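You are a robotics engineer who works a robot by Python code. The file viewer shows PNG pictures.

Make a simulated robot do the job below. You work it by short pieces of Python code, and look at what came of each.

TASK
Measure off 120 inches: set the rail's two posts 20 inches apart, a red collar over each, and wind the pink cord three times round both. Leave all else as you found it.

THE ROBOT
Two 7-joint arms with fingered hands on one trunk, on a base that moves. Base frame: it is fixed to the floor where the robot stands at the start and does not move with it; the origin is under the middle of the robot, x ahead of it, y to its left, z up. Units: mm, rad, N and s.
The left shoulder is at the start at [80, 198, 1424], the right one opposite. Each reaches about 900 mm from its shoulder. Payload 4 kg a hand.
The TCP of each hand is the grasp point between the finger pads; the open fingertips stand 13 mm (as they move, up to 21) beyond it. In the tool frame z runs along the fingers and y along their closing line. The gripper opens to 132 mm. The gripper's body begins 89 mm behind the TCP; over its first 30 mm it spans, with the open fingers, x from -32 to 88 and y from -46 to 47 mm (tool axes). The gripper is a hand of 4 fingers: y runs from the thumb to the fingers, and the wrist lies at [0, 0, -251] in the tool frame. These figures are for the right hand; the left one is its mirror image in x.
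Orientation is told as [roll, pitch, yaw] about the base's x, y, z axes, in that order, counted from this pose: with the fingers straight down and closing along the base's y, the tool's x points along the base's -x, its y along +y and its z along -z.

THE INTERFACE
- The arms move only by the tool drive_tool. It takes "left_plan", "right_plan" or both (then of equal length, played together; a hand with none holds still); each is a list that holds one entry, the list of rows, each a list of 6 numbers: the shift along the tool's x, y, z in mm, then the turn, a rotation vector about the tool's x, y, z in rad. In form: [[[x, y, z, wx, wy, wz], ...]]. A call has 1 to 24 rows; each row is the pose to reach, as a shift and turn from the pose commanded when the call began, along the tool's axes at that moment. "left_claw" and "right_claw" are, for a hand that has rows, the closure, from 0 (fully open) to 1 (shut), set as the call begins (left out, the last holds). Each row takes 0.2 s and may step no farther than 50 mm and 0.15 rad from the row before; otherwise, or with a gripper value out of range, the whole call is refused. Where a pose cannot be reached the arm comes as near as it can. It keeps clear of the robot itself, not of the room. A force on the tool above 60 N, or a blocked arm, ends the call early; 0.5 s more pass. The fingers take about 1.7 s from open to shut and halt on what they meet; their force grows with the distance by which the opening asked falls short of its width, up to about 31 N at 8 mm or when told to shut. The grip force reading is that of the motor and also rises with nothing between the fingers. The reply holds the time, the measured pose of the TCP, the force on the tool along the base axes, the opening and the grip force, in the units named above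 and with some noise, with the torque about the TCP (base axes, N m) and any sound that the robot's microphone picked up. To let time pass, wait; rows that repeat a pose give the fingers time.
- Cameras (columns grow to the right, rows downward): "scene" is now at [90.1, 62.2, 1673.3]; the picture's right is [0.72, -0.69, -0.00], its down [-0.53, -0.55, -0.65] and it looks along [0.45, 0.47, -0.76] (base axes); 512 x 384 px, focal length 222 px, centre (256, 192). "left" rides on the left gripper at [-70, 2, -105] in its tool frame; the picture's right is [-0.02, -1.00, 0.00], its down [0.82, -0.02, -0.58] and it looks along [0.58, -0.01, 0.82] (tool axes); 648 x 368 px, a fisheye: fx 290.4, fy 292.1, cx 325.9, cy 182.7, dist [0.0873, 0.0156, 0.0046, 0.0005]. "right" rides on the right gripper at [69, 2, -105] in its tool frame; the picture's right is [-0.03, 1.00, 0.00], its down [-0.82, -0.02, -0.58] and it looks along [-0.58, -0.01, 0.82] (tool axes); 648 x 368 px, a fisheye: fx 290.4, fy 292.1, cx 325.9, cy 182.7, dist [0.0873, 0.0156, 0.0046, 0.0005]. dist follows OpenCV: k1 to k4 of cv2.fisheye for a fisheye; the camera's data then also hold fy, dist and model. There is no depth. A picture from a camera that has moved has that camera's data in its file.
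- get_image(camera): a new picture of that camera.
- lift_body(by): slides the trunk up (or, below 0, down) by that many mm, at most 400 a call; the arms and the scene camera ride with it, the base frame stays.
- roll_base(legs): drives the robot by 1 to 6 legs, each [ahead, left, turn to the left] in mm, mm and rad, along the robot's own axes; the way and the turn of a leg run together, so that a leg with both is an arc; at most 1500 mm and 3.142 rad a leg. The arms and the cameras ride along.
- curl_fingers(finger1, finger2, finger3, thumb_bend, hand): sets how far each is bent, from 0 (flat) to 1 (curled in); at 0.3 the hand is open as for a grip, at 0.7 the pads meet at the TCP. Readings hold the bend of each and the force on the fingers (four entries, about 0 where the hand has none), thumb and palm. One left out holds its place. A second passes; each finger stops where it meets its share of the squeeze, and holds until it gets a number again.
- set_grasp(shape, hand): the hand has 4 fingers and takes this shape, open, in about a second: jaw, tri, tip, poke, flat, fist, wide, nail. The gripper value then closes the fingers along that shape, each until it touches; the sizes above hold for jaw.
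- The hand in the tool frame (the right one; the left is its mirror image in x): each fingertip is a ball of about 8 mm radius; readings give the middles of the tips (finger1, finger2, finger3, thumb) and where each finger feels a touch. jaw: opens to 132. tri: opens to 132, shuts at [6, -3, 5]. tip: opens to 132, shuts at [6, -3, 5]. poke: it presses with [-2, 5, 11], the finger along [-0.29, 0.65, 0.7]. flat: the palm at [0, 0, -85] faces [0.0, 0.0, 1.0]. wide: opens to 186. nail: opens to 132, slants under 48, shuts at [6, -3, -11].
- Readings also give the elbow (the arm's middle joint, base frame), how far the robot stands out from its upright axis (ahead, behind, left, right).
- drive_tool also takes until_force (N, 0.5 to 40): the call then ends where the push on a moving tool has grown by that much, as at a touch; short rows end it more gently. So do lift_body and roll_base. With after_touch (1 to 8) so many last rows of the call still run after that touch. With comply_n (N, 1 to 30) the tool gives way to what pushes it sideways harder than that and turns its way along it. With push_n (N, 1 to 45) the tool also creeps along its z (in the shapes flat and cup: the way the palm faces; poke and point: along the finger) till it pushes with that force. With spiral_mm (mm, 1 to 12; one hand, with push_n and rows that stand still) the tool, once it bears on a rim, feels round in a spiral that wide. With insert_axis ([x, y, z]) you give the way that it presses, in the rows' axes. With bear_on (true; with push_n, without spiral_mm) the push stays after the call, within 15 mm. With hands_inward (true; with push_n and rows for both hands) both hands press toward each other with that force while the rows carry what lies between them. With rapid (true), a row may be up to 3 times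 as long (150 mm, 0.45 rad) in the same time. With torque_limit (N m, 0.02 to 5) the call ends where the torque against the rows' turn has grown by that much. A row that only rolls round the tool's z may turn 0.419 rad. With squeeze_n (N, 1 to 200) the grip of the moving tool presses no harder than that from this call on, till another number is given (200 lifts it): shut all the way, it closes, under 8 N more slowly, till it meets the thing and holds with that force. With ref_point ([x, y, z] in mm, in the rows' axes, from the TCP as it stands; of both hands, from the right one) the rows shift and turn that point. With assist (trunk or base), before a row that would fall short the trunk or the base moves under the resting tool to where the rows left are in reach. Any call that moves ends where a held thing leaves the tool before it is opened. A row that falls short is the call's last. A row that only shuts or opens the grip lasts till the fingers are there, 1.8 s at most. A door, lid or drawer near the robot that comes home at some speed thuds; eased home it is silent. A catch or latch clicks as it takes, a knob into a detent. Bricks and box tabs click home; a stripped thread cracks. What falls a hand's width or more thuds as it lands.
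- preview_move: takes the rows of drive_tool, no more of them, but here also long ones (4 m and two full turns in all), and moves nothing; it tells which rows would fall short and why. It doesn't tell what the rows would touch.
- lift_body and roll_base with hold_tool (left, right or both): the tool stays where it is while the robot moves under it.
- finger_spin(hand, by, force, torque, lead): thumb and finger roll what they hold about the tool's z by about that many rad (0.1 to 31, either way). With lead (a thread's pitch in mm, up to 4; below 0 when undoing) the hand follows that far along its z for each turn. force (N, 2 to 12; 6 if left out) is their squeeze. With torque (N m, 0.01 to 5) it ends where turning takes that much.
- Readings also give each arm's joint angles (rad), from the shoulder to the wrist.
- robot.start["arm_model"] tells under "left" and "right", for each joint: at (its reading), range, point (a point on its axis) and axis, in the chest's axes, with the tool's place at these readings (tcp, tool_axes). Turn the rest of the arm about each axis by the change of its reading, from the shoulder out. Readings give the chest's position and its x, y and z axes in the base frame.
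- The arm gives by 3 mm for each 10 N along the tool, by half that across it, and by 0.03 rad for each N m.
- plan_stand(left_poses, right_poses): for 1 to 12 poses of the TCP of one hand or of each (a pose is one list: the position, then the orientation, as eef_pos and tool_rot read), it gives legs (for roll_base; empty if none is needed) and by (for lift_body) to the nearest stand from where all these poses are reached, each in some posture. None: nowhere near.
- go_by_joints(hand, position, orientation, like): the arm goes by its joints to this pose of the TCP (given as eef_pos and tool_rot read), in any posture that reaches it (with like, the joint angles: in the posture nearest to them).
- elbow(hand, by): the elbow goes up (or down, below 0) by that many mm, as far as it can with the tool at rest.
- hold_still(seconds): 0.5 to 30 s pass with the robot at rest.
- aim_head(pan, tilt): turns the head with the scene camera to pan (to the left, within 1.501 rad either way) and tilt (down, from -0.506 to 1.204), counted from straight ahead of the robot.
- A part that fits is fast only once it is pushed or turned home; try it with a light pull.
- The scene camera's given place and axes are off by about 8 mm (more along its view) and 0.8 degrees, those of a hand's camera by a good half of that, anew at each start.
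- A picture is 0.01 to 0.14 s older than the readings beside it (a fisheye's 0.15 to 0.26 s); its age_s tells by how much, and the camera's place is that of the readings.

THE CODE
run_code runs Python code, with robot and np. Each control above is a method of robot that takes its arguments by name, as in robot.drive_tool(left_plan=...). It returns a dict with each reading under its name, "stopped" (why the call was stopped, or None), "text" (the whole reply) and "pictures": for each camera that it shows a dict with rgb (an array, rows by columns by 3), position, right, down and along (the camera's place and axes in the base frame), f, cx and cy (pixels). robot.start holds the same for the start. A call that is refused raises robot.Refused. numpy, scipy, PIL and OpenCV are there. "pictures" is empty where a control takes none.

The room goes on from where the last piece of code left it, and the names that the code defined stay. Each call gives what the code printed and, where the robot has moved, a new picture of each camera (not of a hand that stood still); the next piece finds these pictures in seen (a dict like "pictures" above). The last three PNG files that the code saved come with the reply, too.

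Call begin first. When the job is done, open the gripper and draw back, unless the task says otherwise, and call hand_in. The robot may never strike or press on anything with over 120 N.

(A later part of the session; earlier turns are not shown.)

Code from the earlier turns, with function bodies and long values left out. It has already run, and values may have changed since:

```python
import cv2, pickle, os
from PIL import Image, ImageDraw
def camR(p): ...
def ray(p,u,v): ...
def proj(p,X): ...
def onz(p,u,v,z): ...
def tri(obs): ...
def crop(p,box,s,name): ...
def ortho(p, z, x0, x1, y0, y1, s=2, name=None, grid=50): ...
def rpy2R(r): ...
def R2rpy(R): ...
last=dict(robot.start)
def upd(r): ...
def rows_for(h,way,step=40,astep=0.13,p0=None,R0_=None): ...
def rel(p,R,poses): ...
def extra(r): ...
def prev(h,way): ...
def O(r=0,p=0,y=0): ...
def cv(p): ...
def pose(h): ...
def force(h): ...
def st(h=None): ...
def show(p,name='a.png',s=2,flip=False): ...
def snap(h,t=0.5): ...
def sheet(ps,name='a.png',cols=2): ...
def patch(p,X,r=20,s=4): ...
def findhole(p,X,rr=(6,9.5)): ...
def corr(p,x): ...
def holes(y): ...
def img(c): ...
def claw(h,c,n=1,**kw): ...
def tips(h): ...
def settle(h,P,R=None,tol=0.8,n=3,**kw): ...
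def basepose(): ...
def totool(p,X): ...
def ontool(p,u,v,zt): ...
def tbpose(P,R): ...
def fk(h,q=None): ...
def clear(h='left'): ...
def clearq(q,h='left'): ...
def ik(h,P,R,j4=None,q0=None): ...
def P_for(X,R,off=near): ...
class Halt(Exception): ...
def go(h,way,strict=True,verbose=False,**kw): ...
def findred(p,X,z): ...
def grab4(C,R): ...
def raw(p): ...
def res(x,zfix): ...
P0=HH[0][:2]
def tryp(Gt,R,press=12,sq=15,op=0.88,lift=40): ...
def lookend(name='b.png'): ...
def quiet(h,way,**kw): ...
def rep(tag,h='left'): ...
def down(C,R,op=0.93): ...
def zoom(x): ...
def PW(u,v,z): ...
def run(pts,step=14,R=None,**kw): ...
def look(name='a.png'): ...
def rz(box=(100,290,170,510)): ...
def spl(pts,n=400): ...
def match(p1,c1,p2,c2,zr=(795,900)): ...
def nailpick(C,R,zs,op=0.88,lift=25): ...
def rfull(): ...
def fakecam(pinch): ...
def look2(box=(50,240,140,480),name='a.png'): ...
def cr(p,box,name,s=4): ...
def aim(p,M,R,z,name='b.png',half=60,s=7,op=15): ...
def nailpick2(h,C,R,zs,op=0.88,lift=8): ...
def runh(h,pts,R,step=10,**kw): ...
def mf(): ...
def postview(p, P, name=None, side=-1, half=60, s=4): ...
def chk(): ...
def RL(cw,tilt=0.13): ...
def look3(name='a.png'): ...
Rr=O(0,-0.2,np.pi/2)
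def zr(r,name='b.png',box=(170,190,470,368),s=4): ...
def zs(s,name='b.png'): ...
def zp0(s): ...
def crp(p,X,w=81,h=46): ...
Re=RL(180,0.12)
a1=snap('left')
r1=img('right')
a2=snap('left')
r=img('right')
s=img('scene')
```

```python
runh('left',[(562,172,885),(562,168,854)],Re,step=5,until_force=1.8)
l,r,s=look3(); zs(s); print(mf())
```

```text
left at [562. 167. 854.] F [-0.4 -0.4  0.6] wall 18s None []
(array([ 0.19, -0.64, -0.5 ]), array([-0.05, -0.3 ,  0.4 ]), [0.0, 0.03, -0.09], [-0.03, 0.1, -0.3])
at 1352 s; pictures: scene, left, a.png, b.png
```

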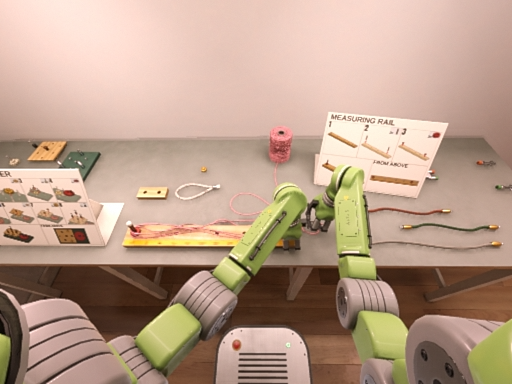

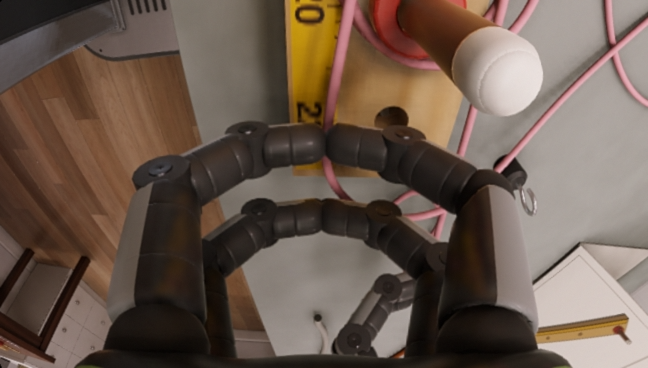

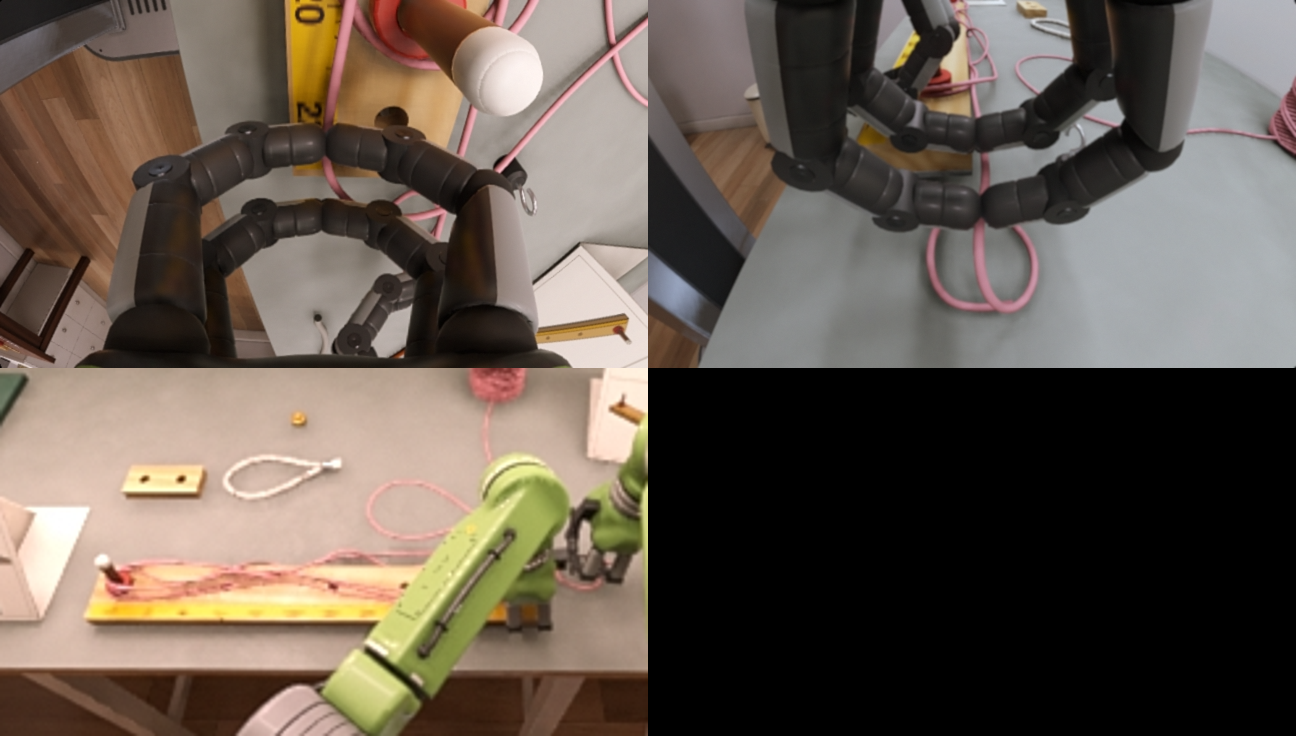

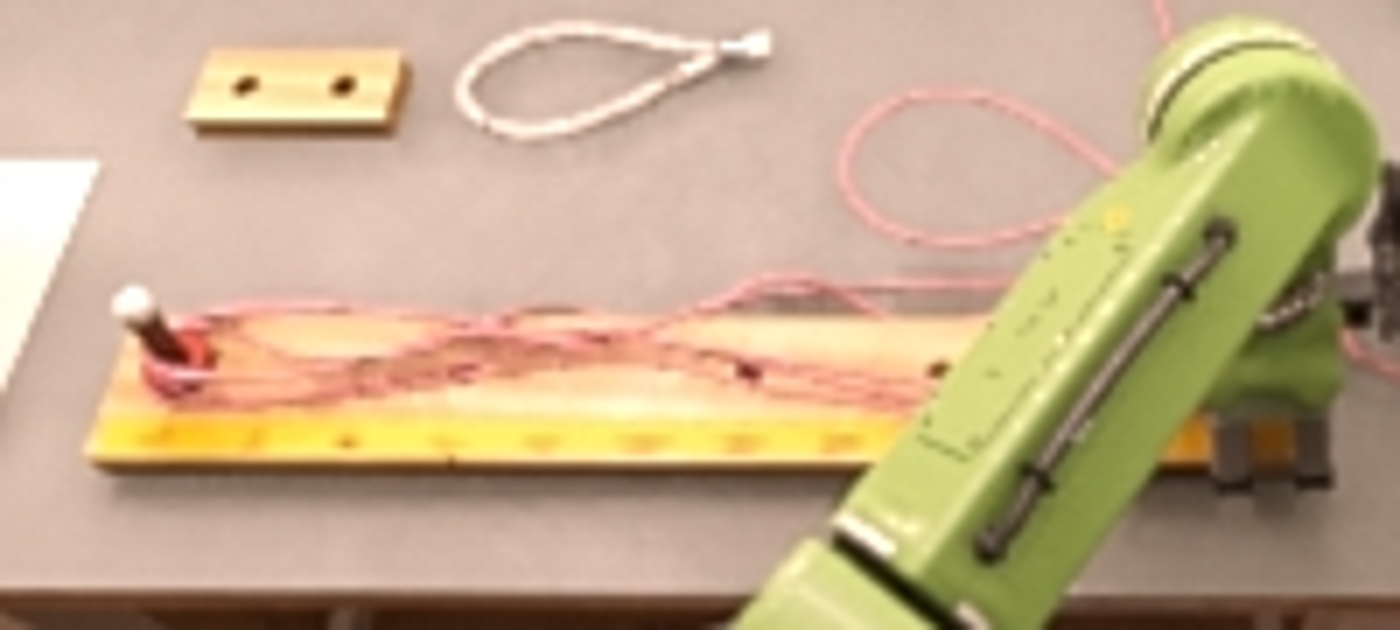

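```python
ortho(l,810,540,820,40,280,s=3.6,name='b.png',grid=20)
Image.fromarray(r['rgb'][150:368,130:460][::-1,::-1]).resize((1320,872),Image.BICUBIC).save('c.png')
print(l['position'].round(), r['position'].round())
```

```text
[560. 230. 946.] [617. -26. 942.]
at 1352 s; pictures: b.png, c.png
```

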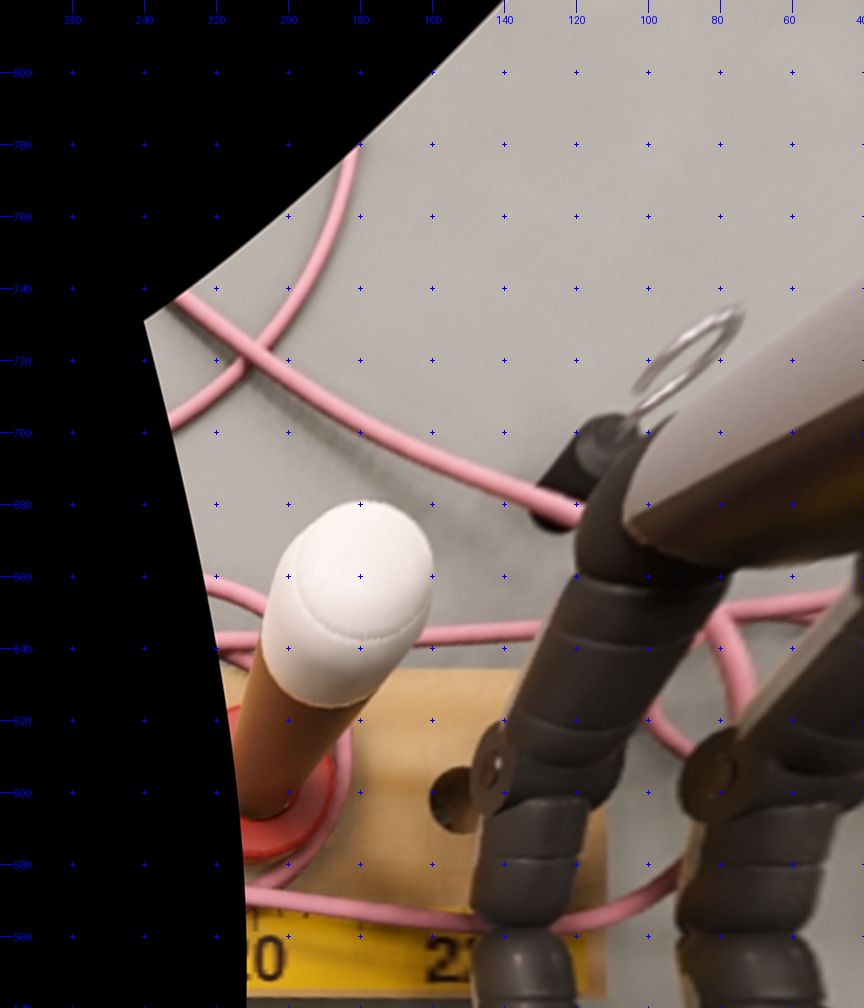

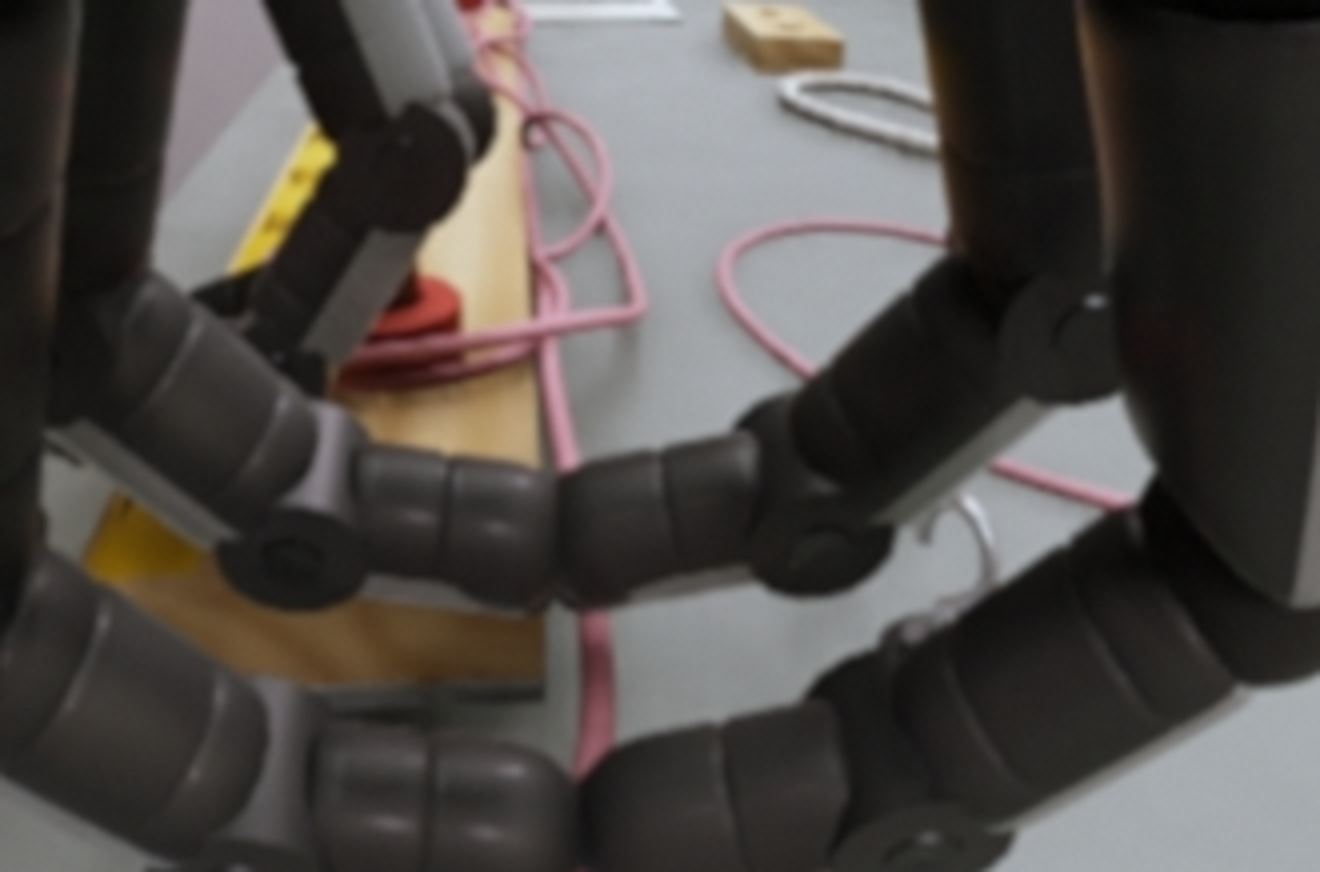

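```python
s0=s
runh('right',[(632,45,840)],Rr,step=4,until_force=1.5)
print(mf())
runh('right',[(634,25,836)],Rr,step=3,until_force=1.5)
print(mf())
l,r,s=look3()
sheet([zp0(s0),zp0(s),l,r['rgb'][::-1,::-1]]); zs(s)
```

```text
right at [633.  47. 839.] F [0.7 0.3 0.4] wall 10s None []
(array([-0.39, -1.05, -0.1 ]), array([ 0.15,  0.28, -0.2 ]), [-0.02, 0.02, 0.07], [-0.26, 0.17, 0.02])
right at [637.  24. 834.] F [ 0.7 -0.7  0.1] wall 15s None []
(array([ 0.09,  0.49, -0.2 ]), array([-0.58,  0.72,  0.3 ]), [0.11, -0.28, -0.07], [-0.04, 0.13, -0.1])
at 1358 s; pictures: scene, right, a.png, b.png
```

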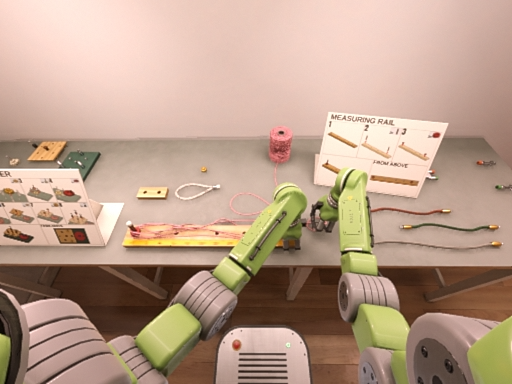

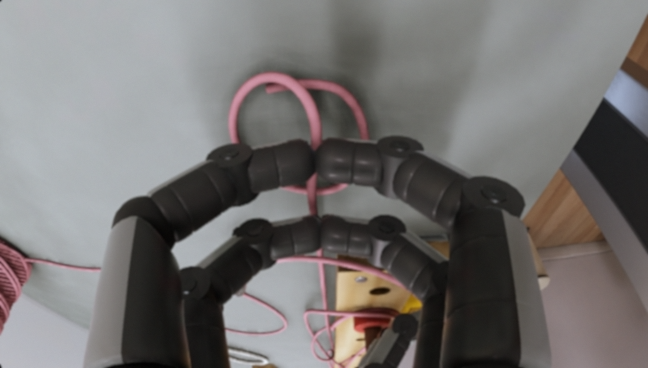

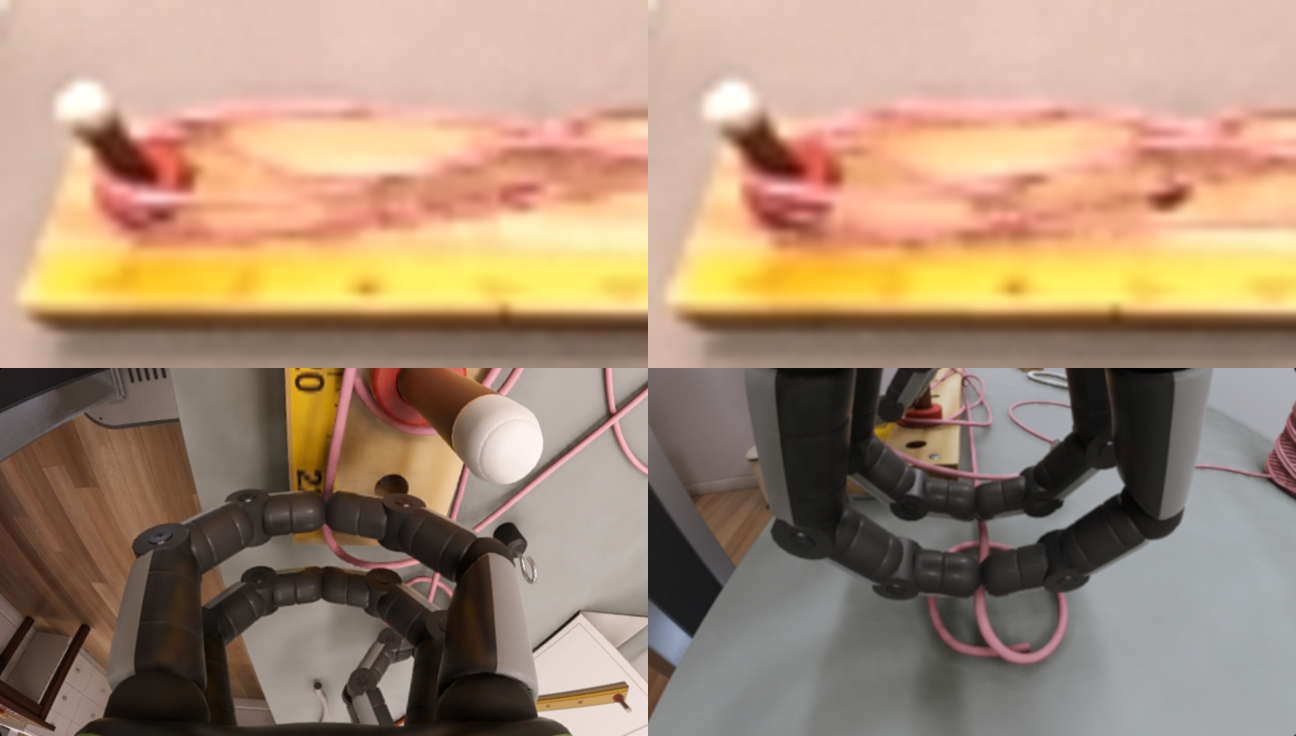

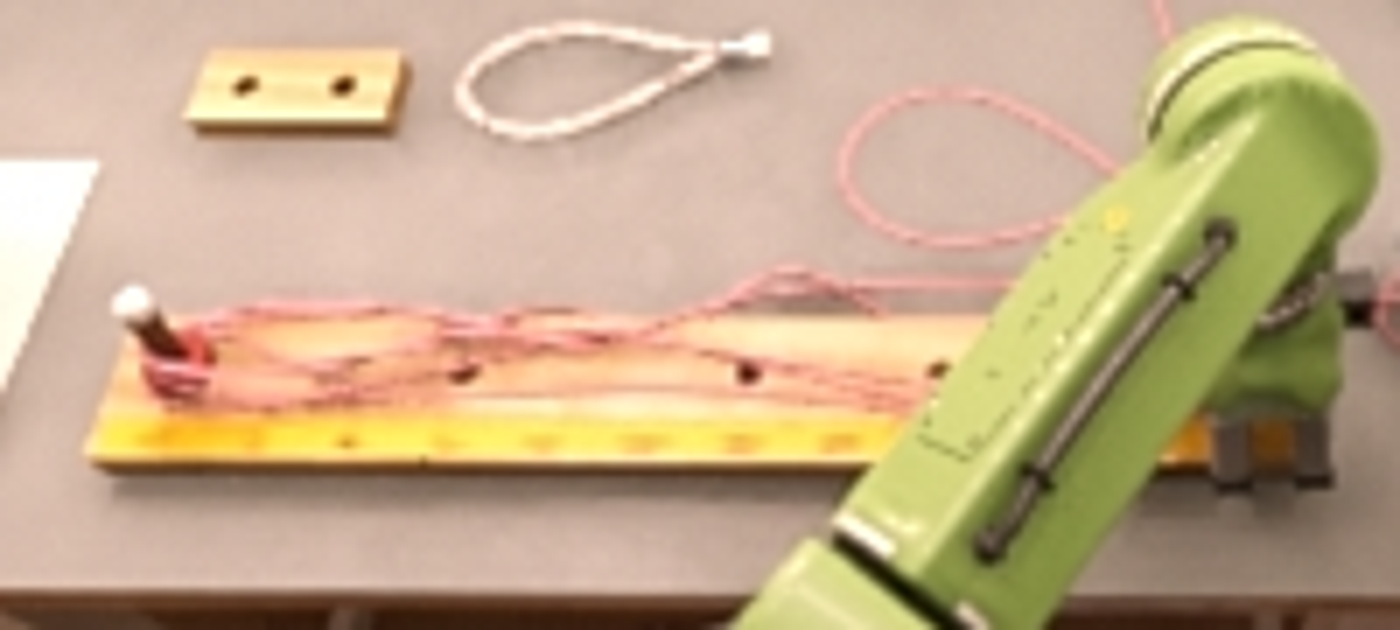

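```python
s0=s; l0=l
runh('right',[(636,6,835)],Rr,step=3,until_force=1.5)
print(mf())
l,r,s=look3()
sheet([zp0(s0),zp0(s),l,r['rgb'][::-1,::-1]]); zs(s)
```

```text
right at [635.   5. 835.] F [-0.6  0.3 -0.2] wall 11s None []
(array([0.11, 0.59, 0.5 ]), array([-0.6, -0.5, -0.2]), [0.14, -0.03, 0.0], [-0.04, -0.01, -0.24])
at 1362 s; pictures: scene, right, a.png, b.png
```

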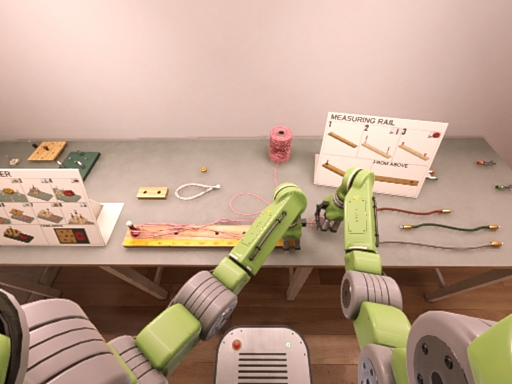

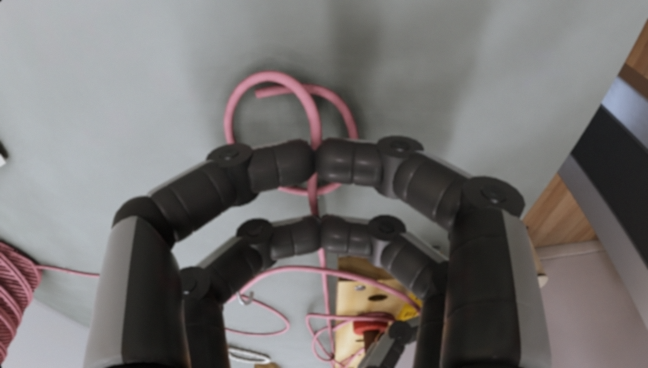

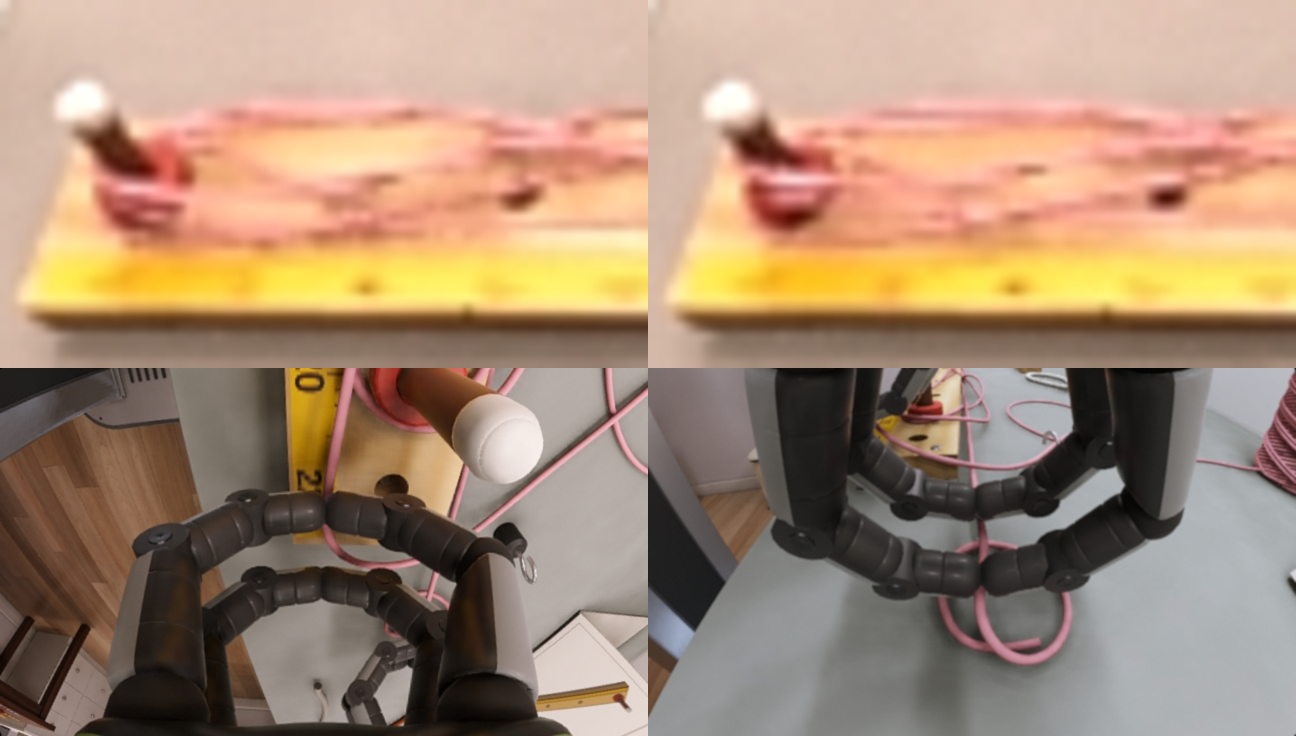

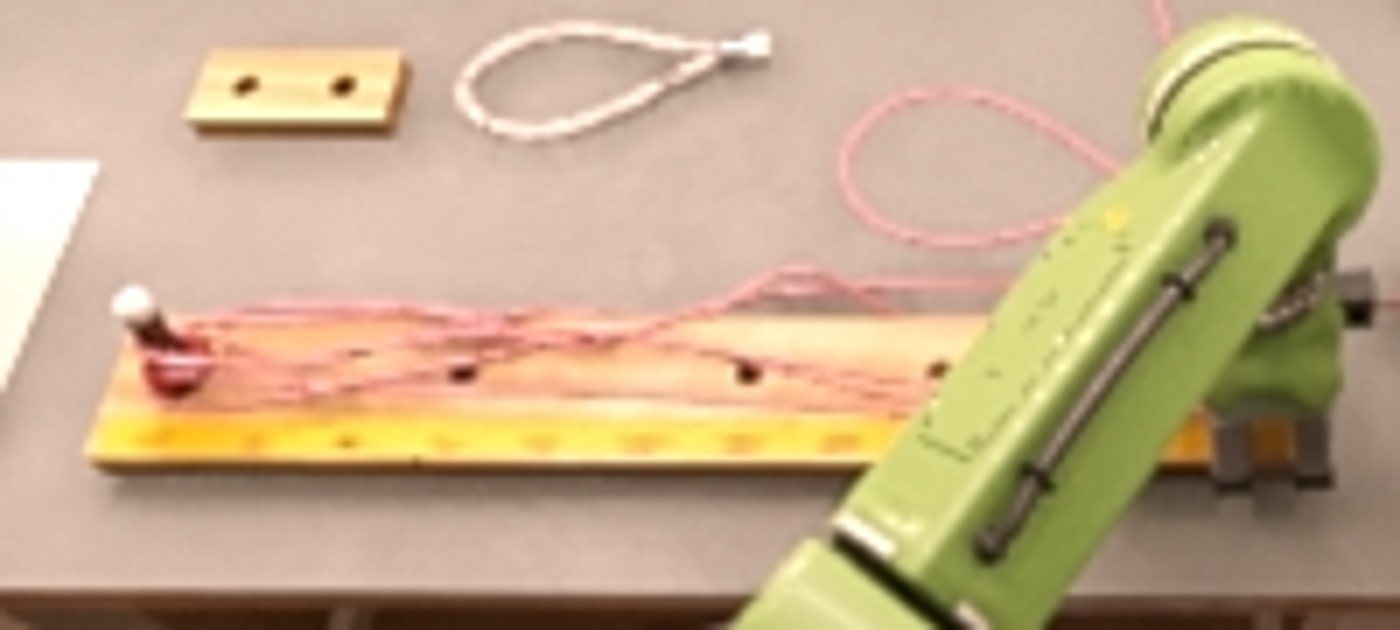

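```python
def pinkness(p):
    im=p['rgb'].astype(np.float32); return im[...,0]-im[...,1]-0.6*np.maximum(0,im[...,1]-im[...,2])
def samp(p,P,m):
    uv=proj(p,P).astype(np.float32); return cv2.remap(m,uv[...,0],uv[...,1],cv2.INTER_LINEAR)
ml,mr=pinkness(l),pinkness(r)
for u in range(580,730,10):
    vs=np.arange(80,230,1.); zz=np.arange(802,870,1.)
    V,Z=np.meshgrid(vs,zz); P=np.stack([np.full_like(V,u),V,Z],-1)
    sc=np.minimum(samp(l,P,ml),samp(r,P,mr)); i=np.unravel_index(sc.argmax(),sc.shape)
    print(u,V[i],Z[i],sc[i].round())
zr(r,'b.png',box=(200,230,440,368),s=5)
```

```text
580 216.0 843.0 65.0
590 199.0 846.0 81.0
600 197.0 844.0 70.0
610 130.0 865.0 67.0
620 101.0 839.0 54.0
630 98.0 838.0 54.0
640 156.0 808.0 51.0
650 134.0 819.0 39.0
660 138.0 816.0 48.0
670 148.0 812.0 47.0
680 156.0 810.0 49.0
690 168.0 808.0 45.0
700 180.0 808.0 46.0
710 194.0 808.0 43.0
720 217.0 802.0 42.0
at 1362 s; pictures: b.png
```

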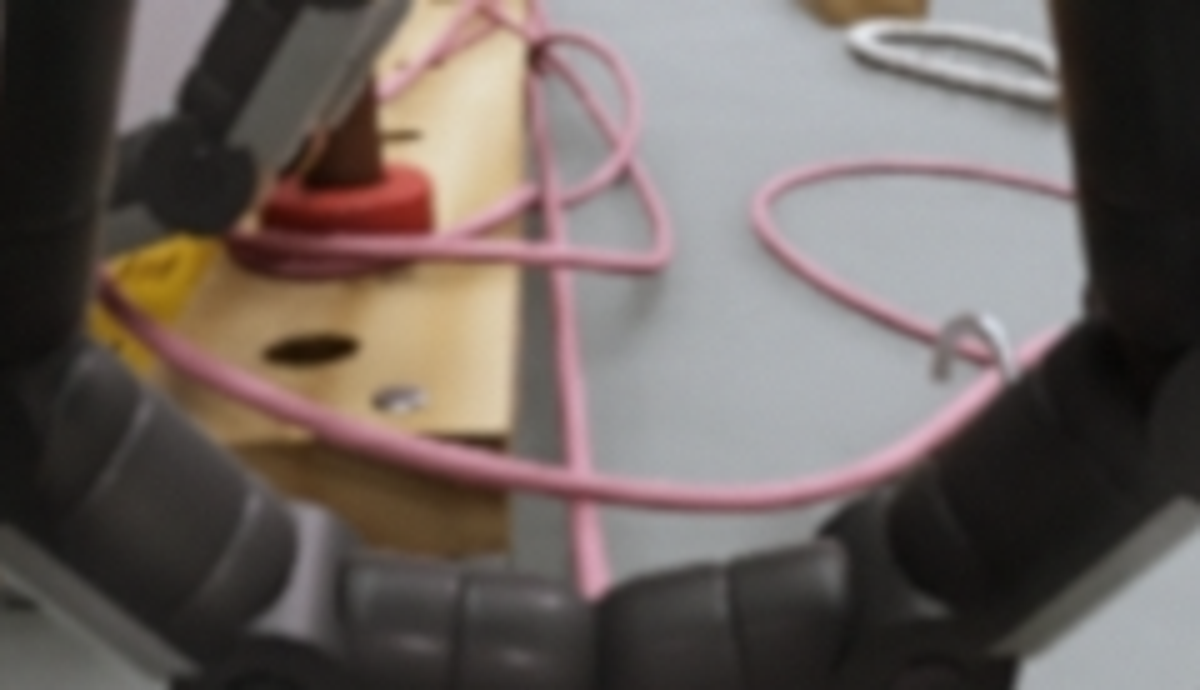

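```python
runh('left',[(565,172,842)],Re,step=3,until_force=1.8)
a1=snap('left')
claw('left',0.82,n=4)
a2=snap('left')
p,R=pose('left'); quiet('left',[(p+[0,0,35],None)],step=5,until_force=2); rep('up','left')
a3=snap('left'); r=img('right')
sheet([a1,a2,a3,r['rgb'][::-1,::-1]])
```

```text
left at [563. 172. 843.] F [-0.3 -0.   0.5] wall 8s None []
up tipz [877.7 877.4] y [ 19.9 -19.7] F [ 0.3  0.2 -0.1] ff [0.0, 0.0, 0.1, 0.0, 0.0, 0.1] gf 0.1 w 23.0
at 1368 s; pictures: scene, left, a.png
```

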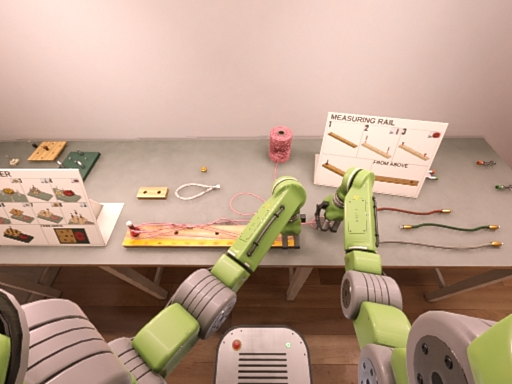

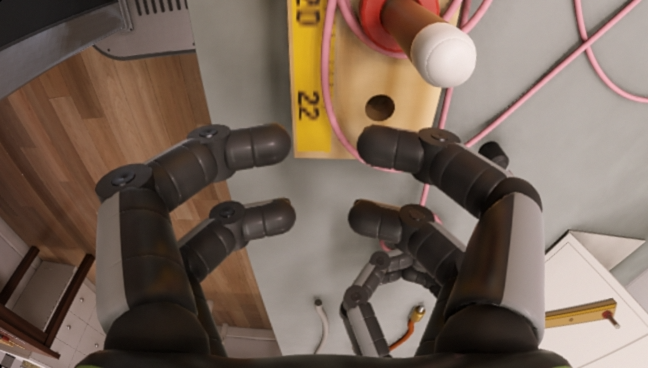

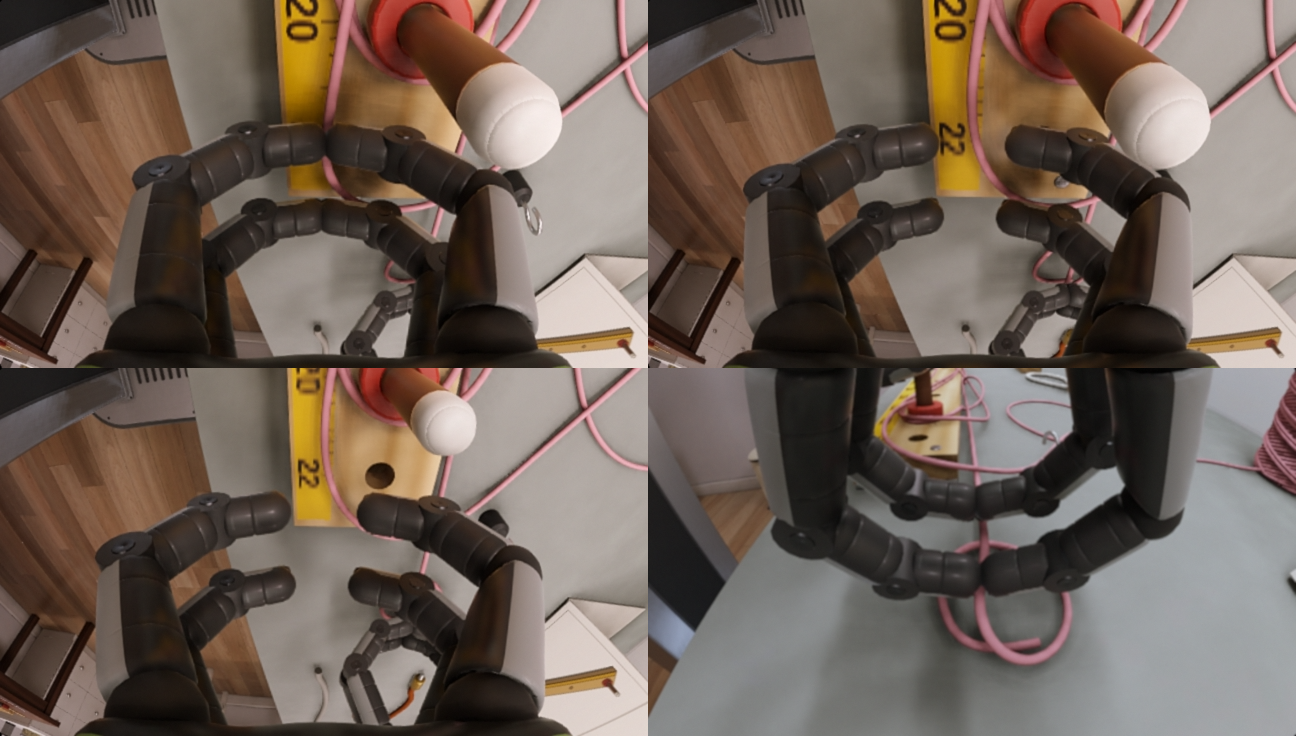

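```python
runh('left',[(565,172,935)],Re,step=12,until_force=2)
runh('left',[(700,215,935)],RL(90,0.15),step=20)
a=snap('left')
ortho(a,806,600,920,80,440,s=3,name='b.png',grid=20)
```

```text
left at [567. 173. 936.] F [-0.1  0.5  0. ] wall 17s None []
left at [700. 216. 933.] F [0.2 0.5 0.4] wall 32s None []
at 1376 s; pictures: scene, left, b.png
```

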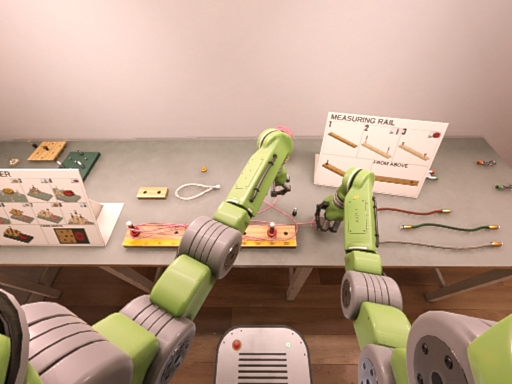

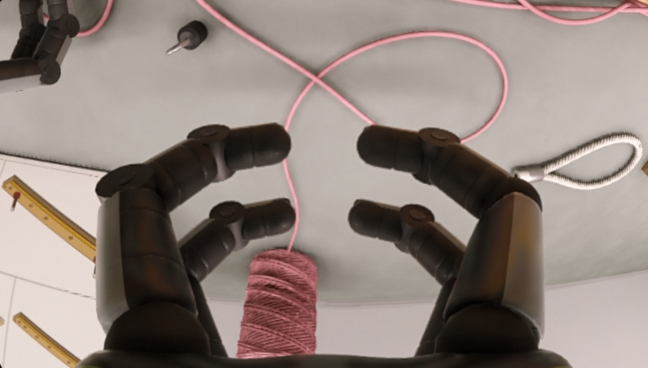

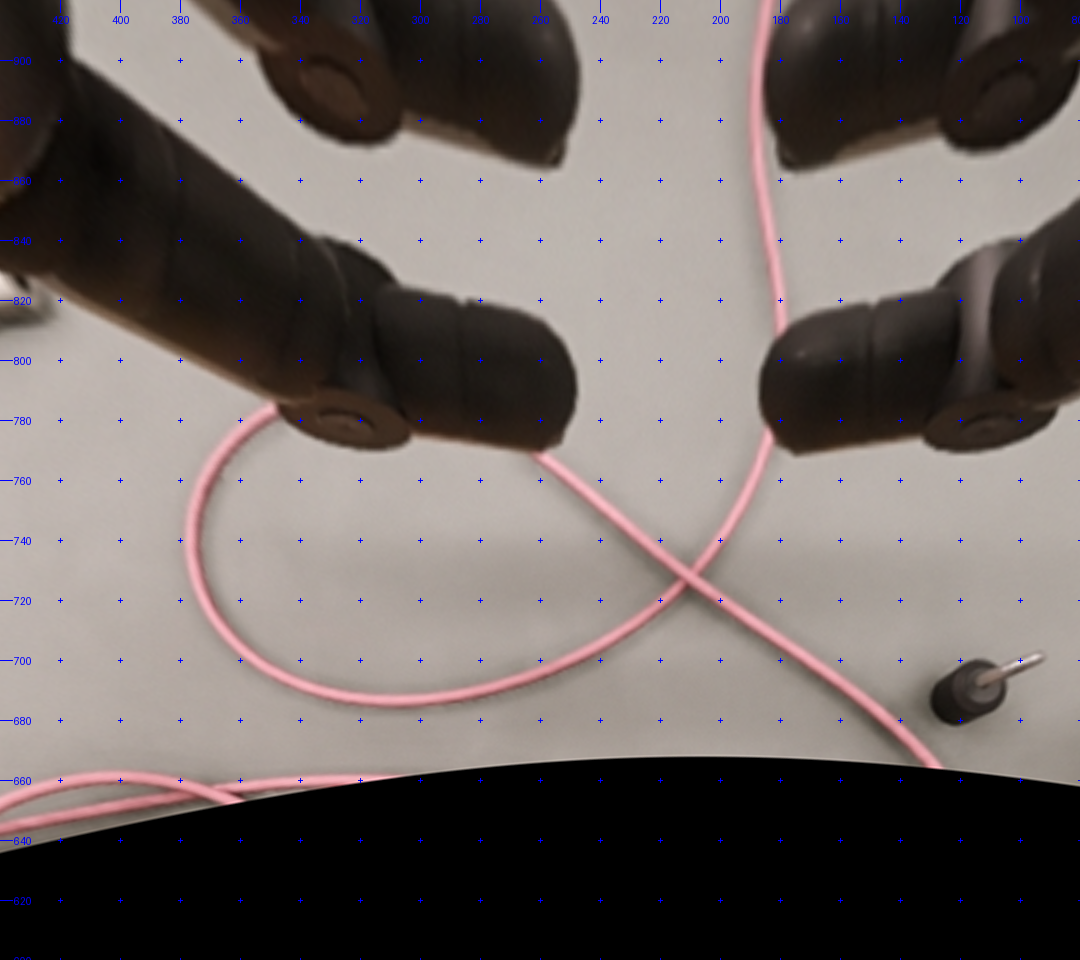

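```python
Rp=RL(39,0.17); M=(752,240)
claw('left',0.88,n=2)
runh('left',[(745,235,905),(752,240,855)],Rp,step=15)
a=snap('left'); aim(a,M,Rp,805)
```

```text
left at [751. 239. 854.] F [-0.8 -0.1 -0.5] wall 33s None []
at 1382 s; pictures: scene, left, b.png
```

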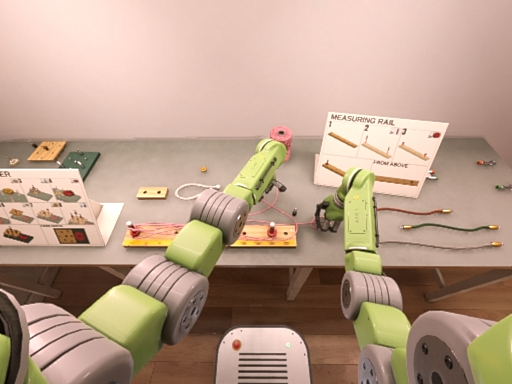

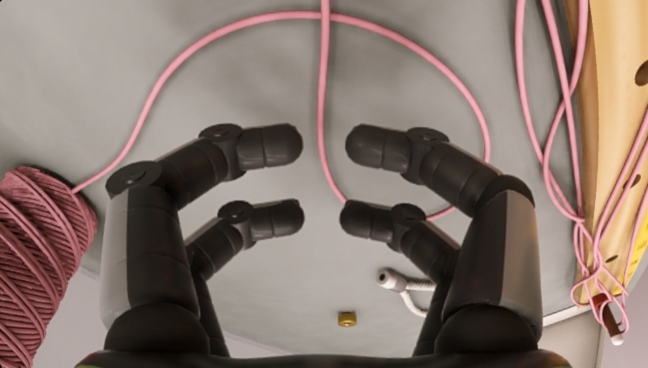

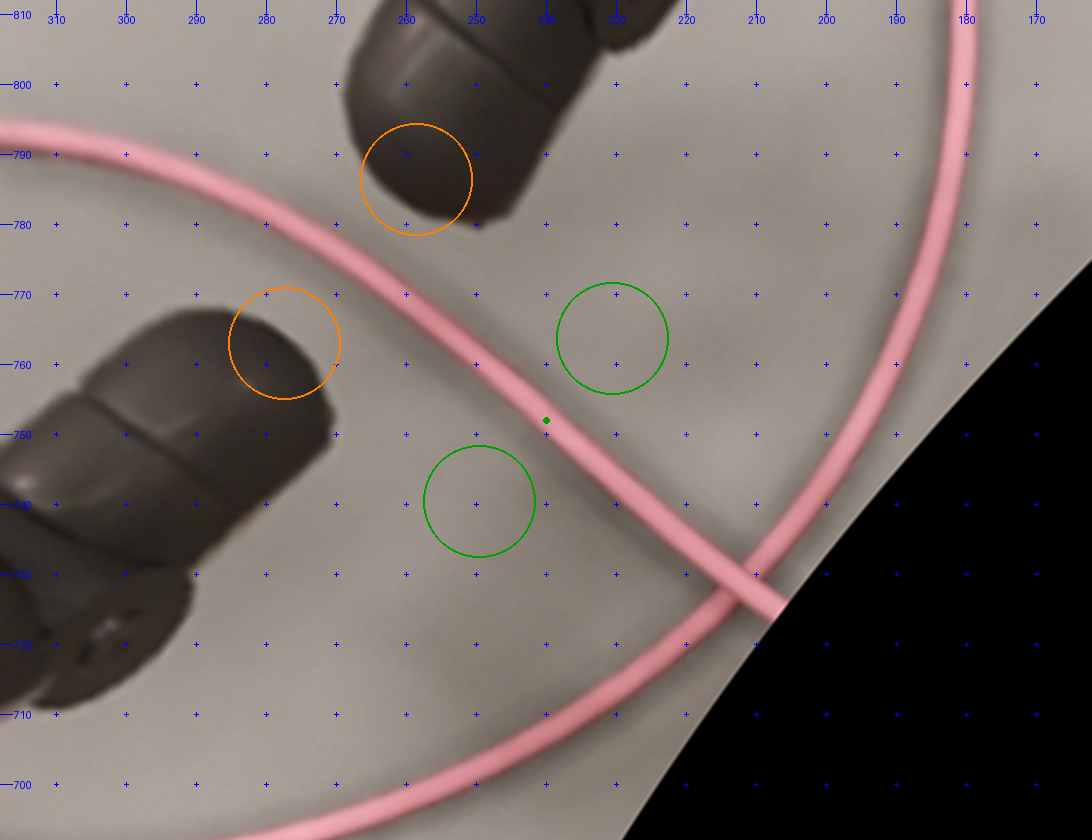

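```python
postview(a,P0,'b.png',half=80,s=6)
s=img('scene')
Image.fromarray(s['rgb'][212:252,120:190]).resize((1260,720),Image.BICUBIC).save('c.png')
print(a['position'].round())
```

```text
[709. 187. 943.]
at 1382 s; pictures: b.png, c.png
```

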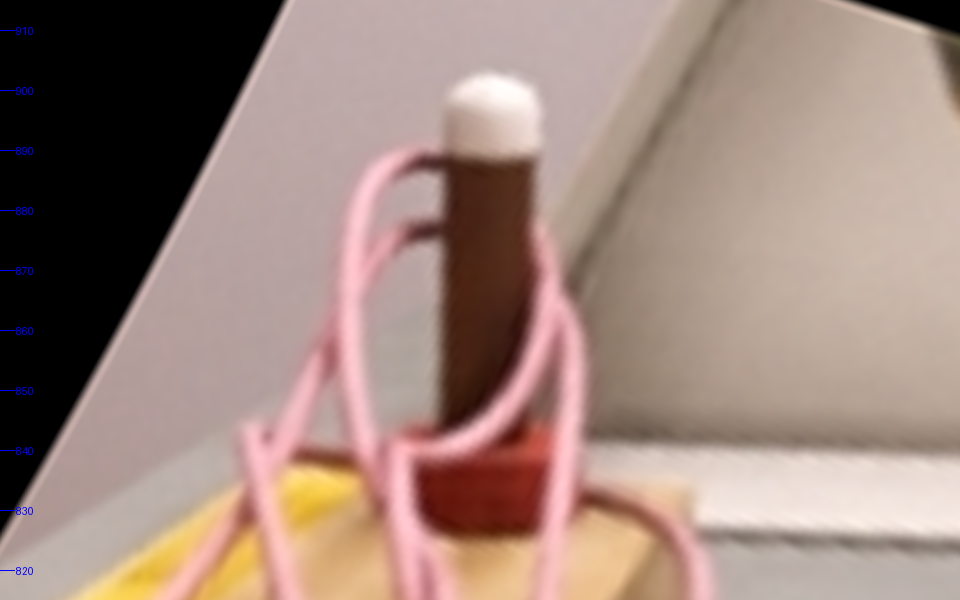

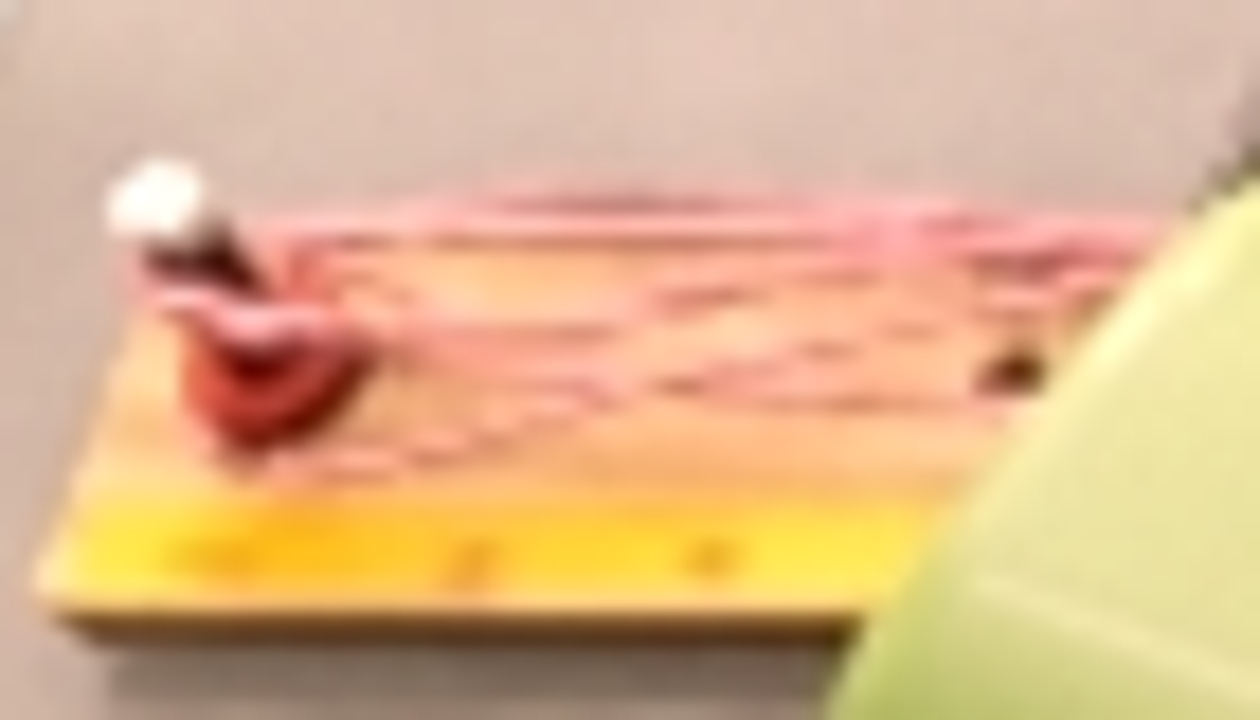

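```python
runh('left',[(751,240,900),(730,330,950)],RL(30,0.1),step=25)
runh('left',[(640,600,950)],RL(0,0.05),step=30)
a=snap('left')
v1=postview(a,P0,'b.png',half=80,s=6)
```

```text
left at [732. 331. 952.] F [ 0.8 -0.4  0.7] wall 18s None []
left at [636. 599. 951.] F [ 0.6 -0.2 -0.9] wall 25s None []
at 1388 s; pictures: scene, left, b.png
```

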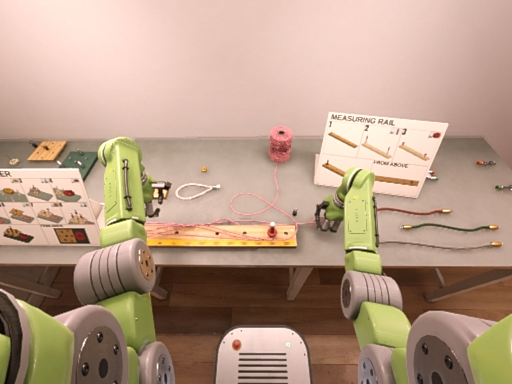

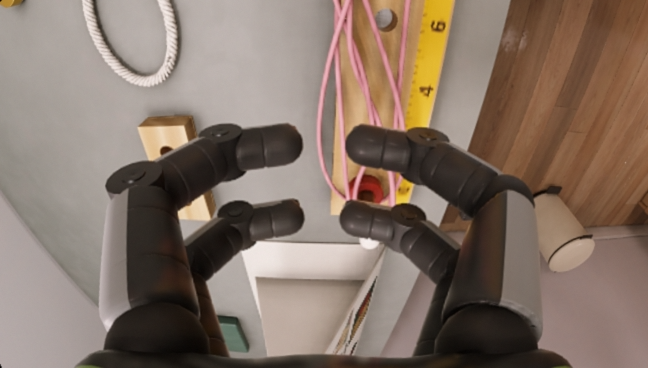

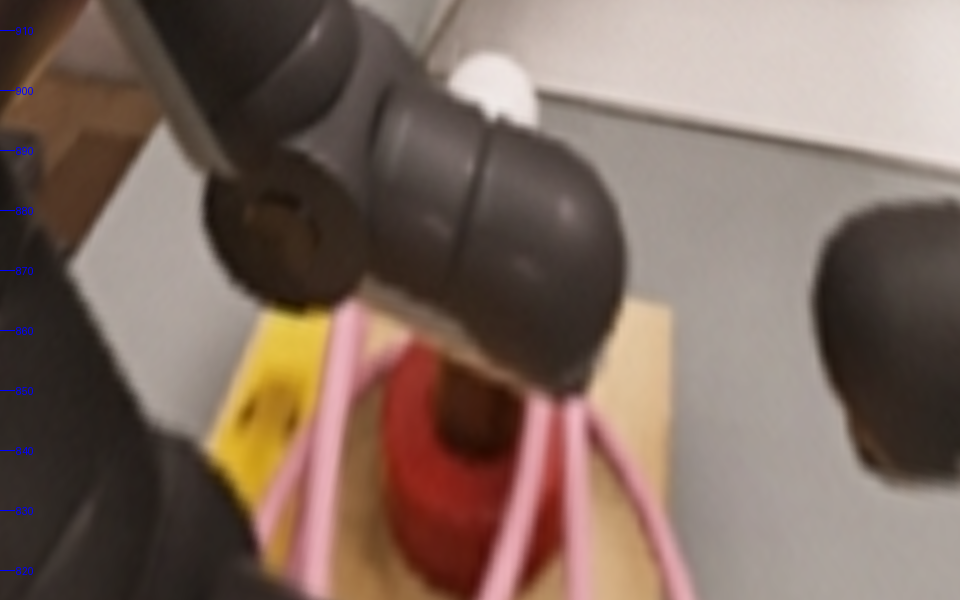

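```python
Rd=RL(0,0.03)
claw('left',0.8,n=2)
runh('left',[(597,690,935)],Rd,step=15)
a0=snap('left')
runh('left',[(597,722,925)],Rd,step=8,until_force=2)
a=snap('left'); print(tips('left').round(1), last['left_grip_width'])
sheet([a0,a])
aim(a,(597,722),Rd,888,half=40,s=10,op=21)
```

```text
left at [599. 691. 932.] F [ 0.4 -0.1  0.4] wall 10s None []
left at [599. 722. 925.] F [ 0.2 -0.8 -0.8] wall 9s None []
[[620.  722.2 925.4]
 [619.8 757.5 926.9]
 [578.4 757.4 927.3]
 [577.8 722.  926.2]] 25.2
at 1394 s; pictures: scene, left, a.png, b.png
```

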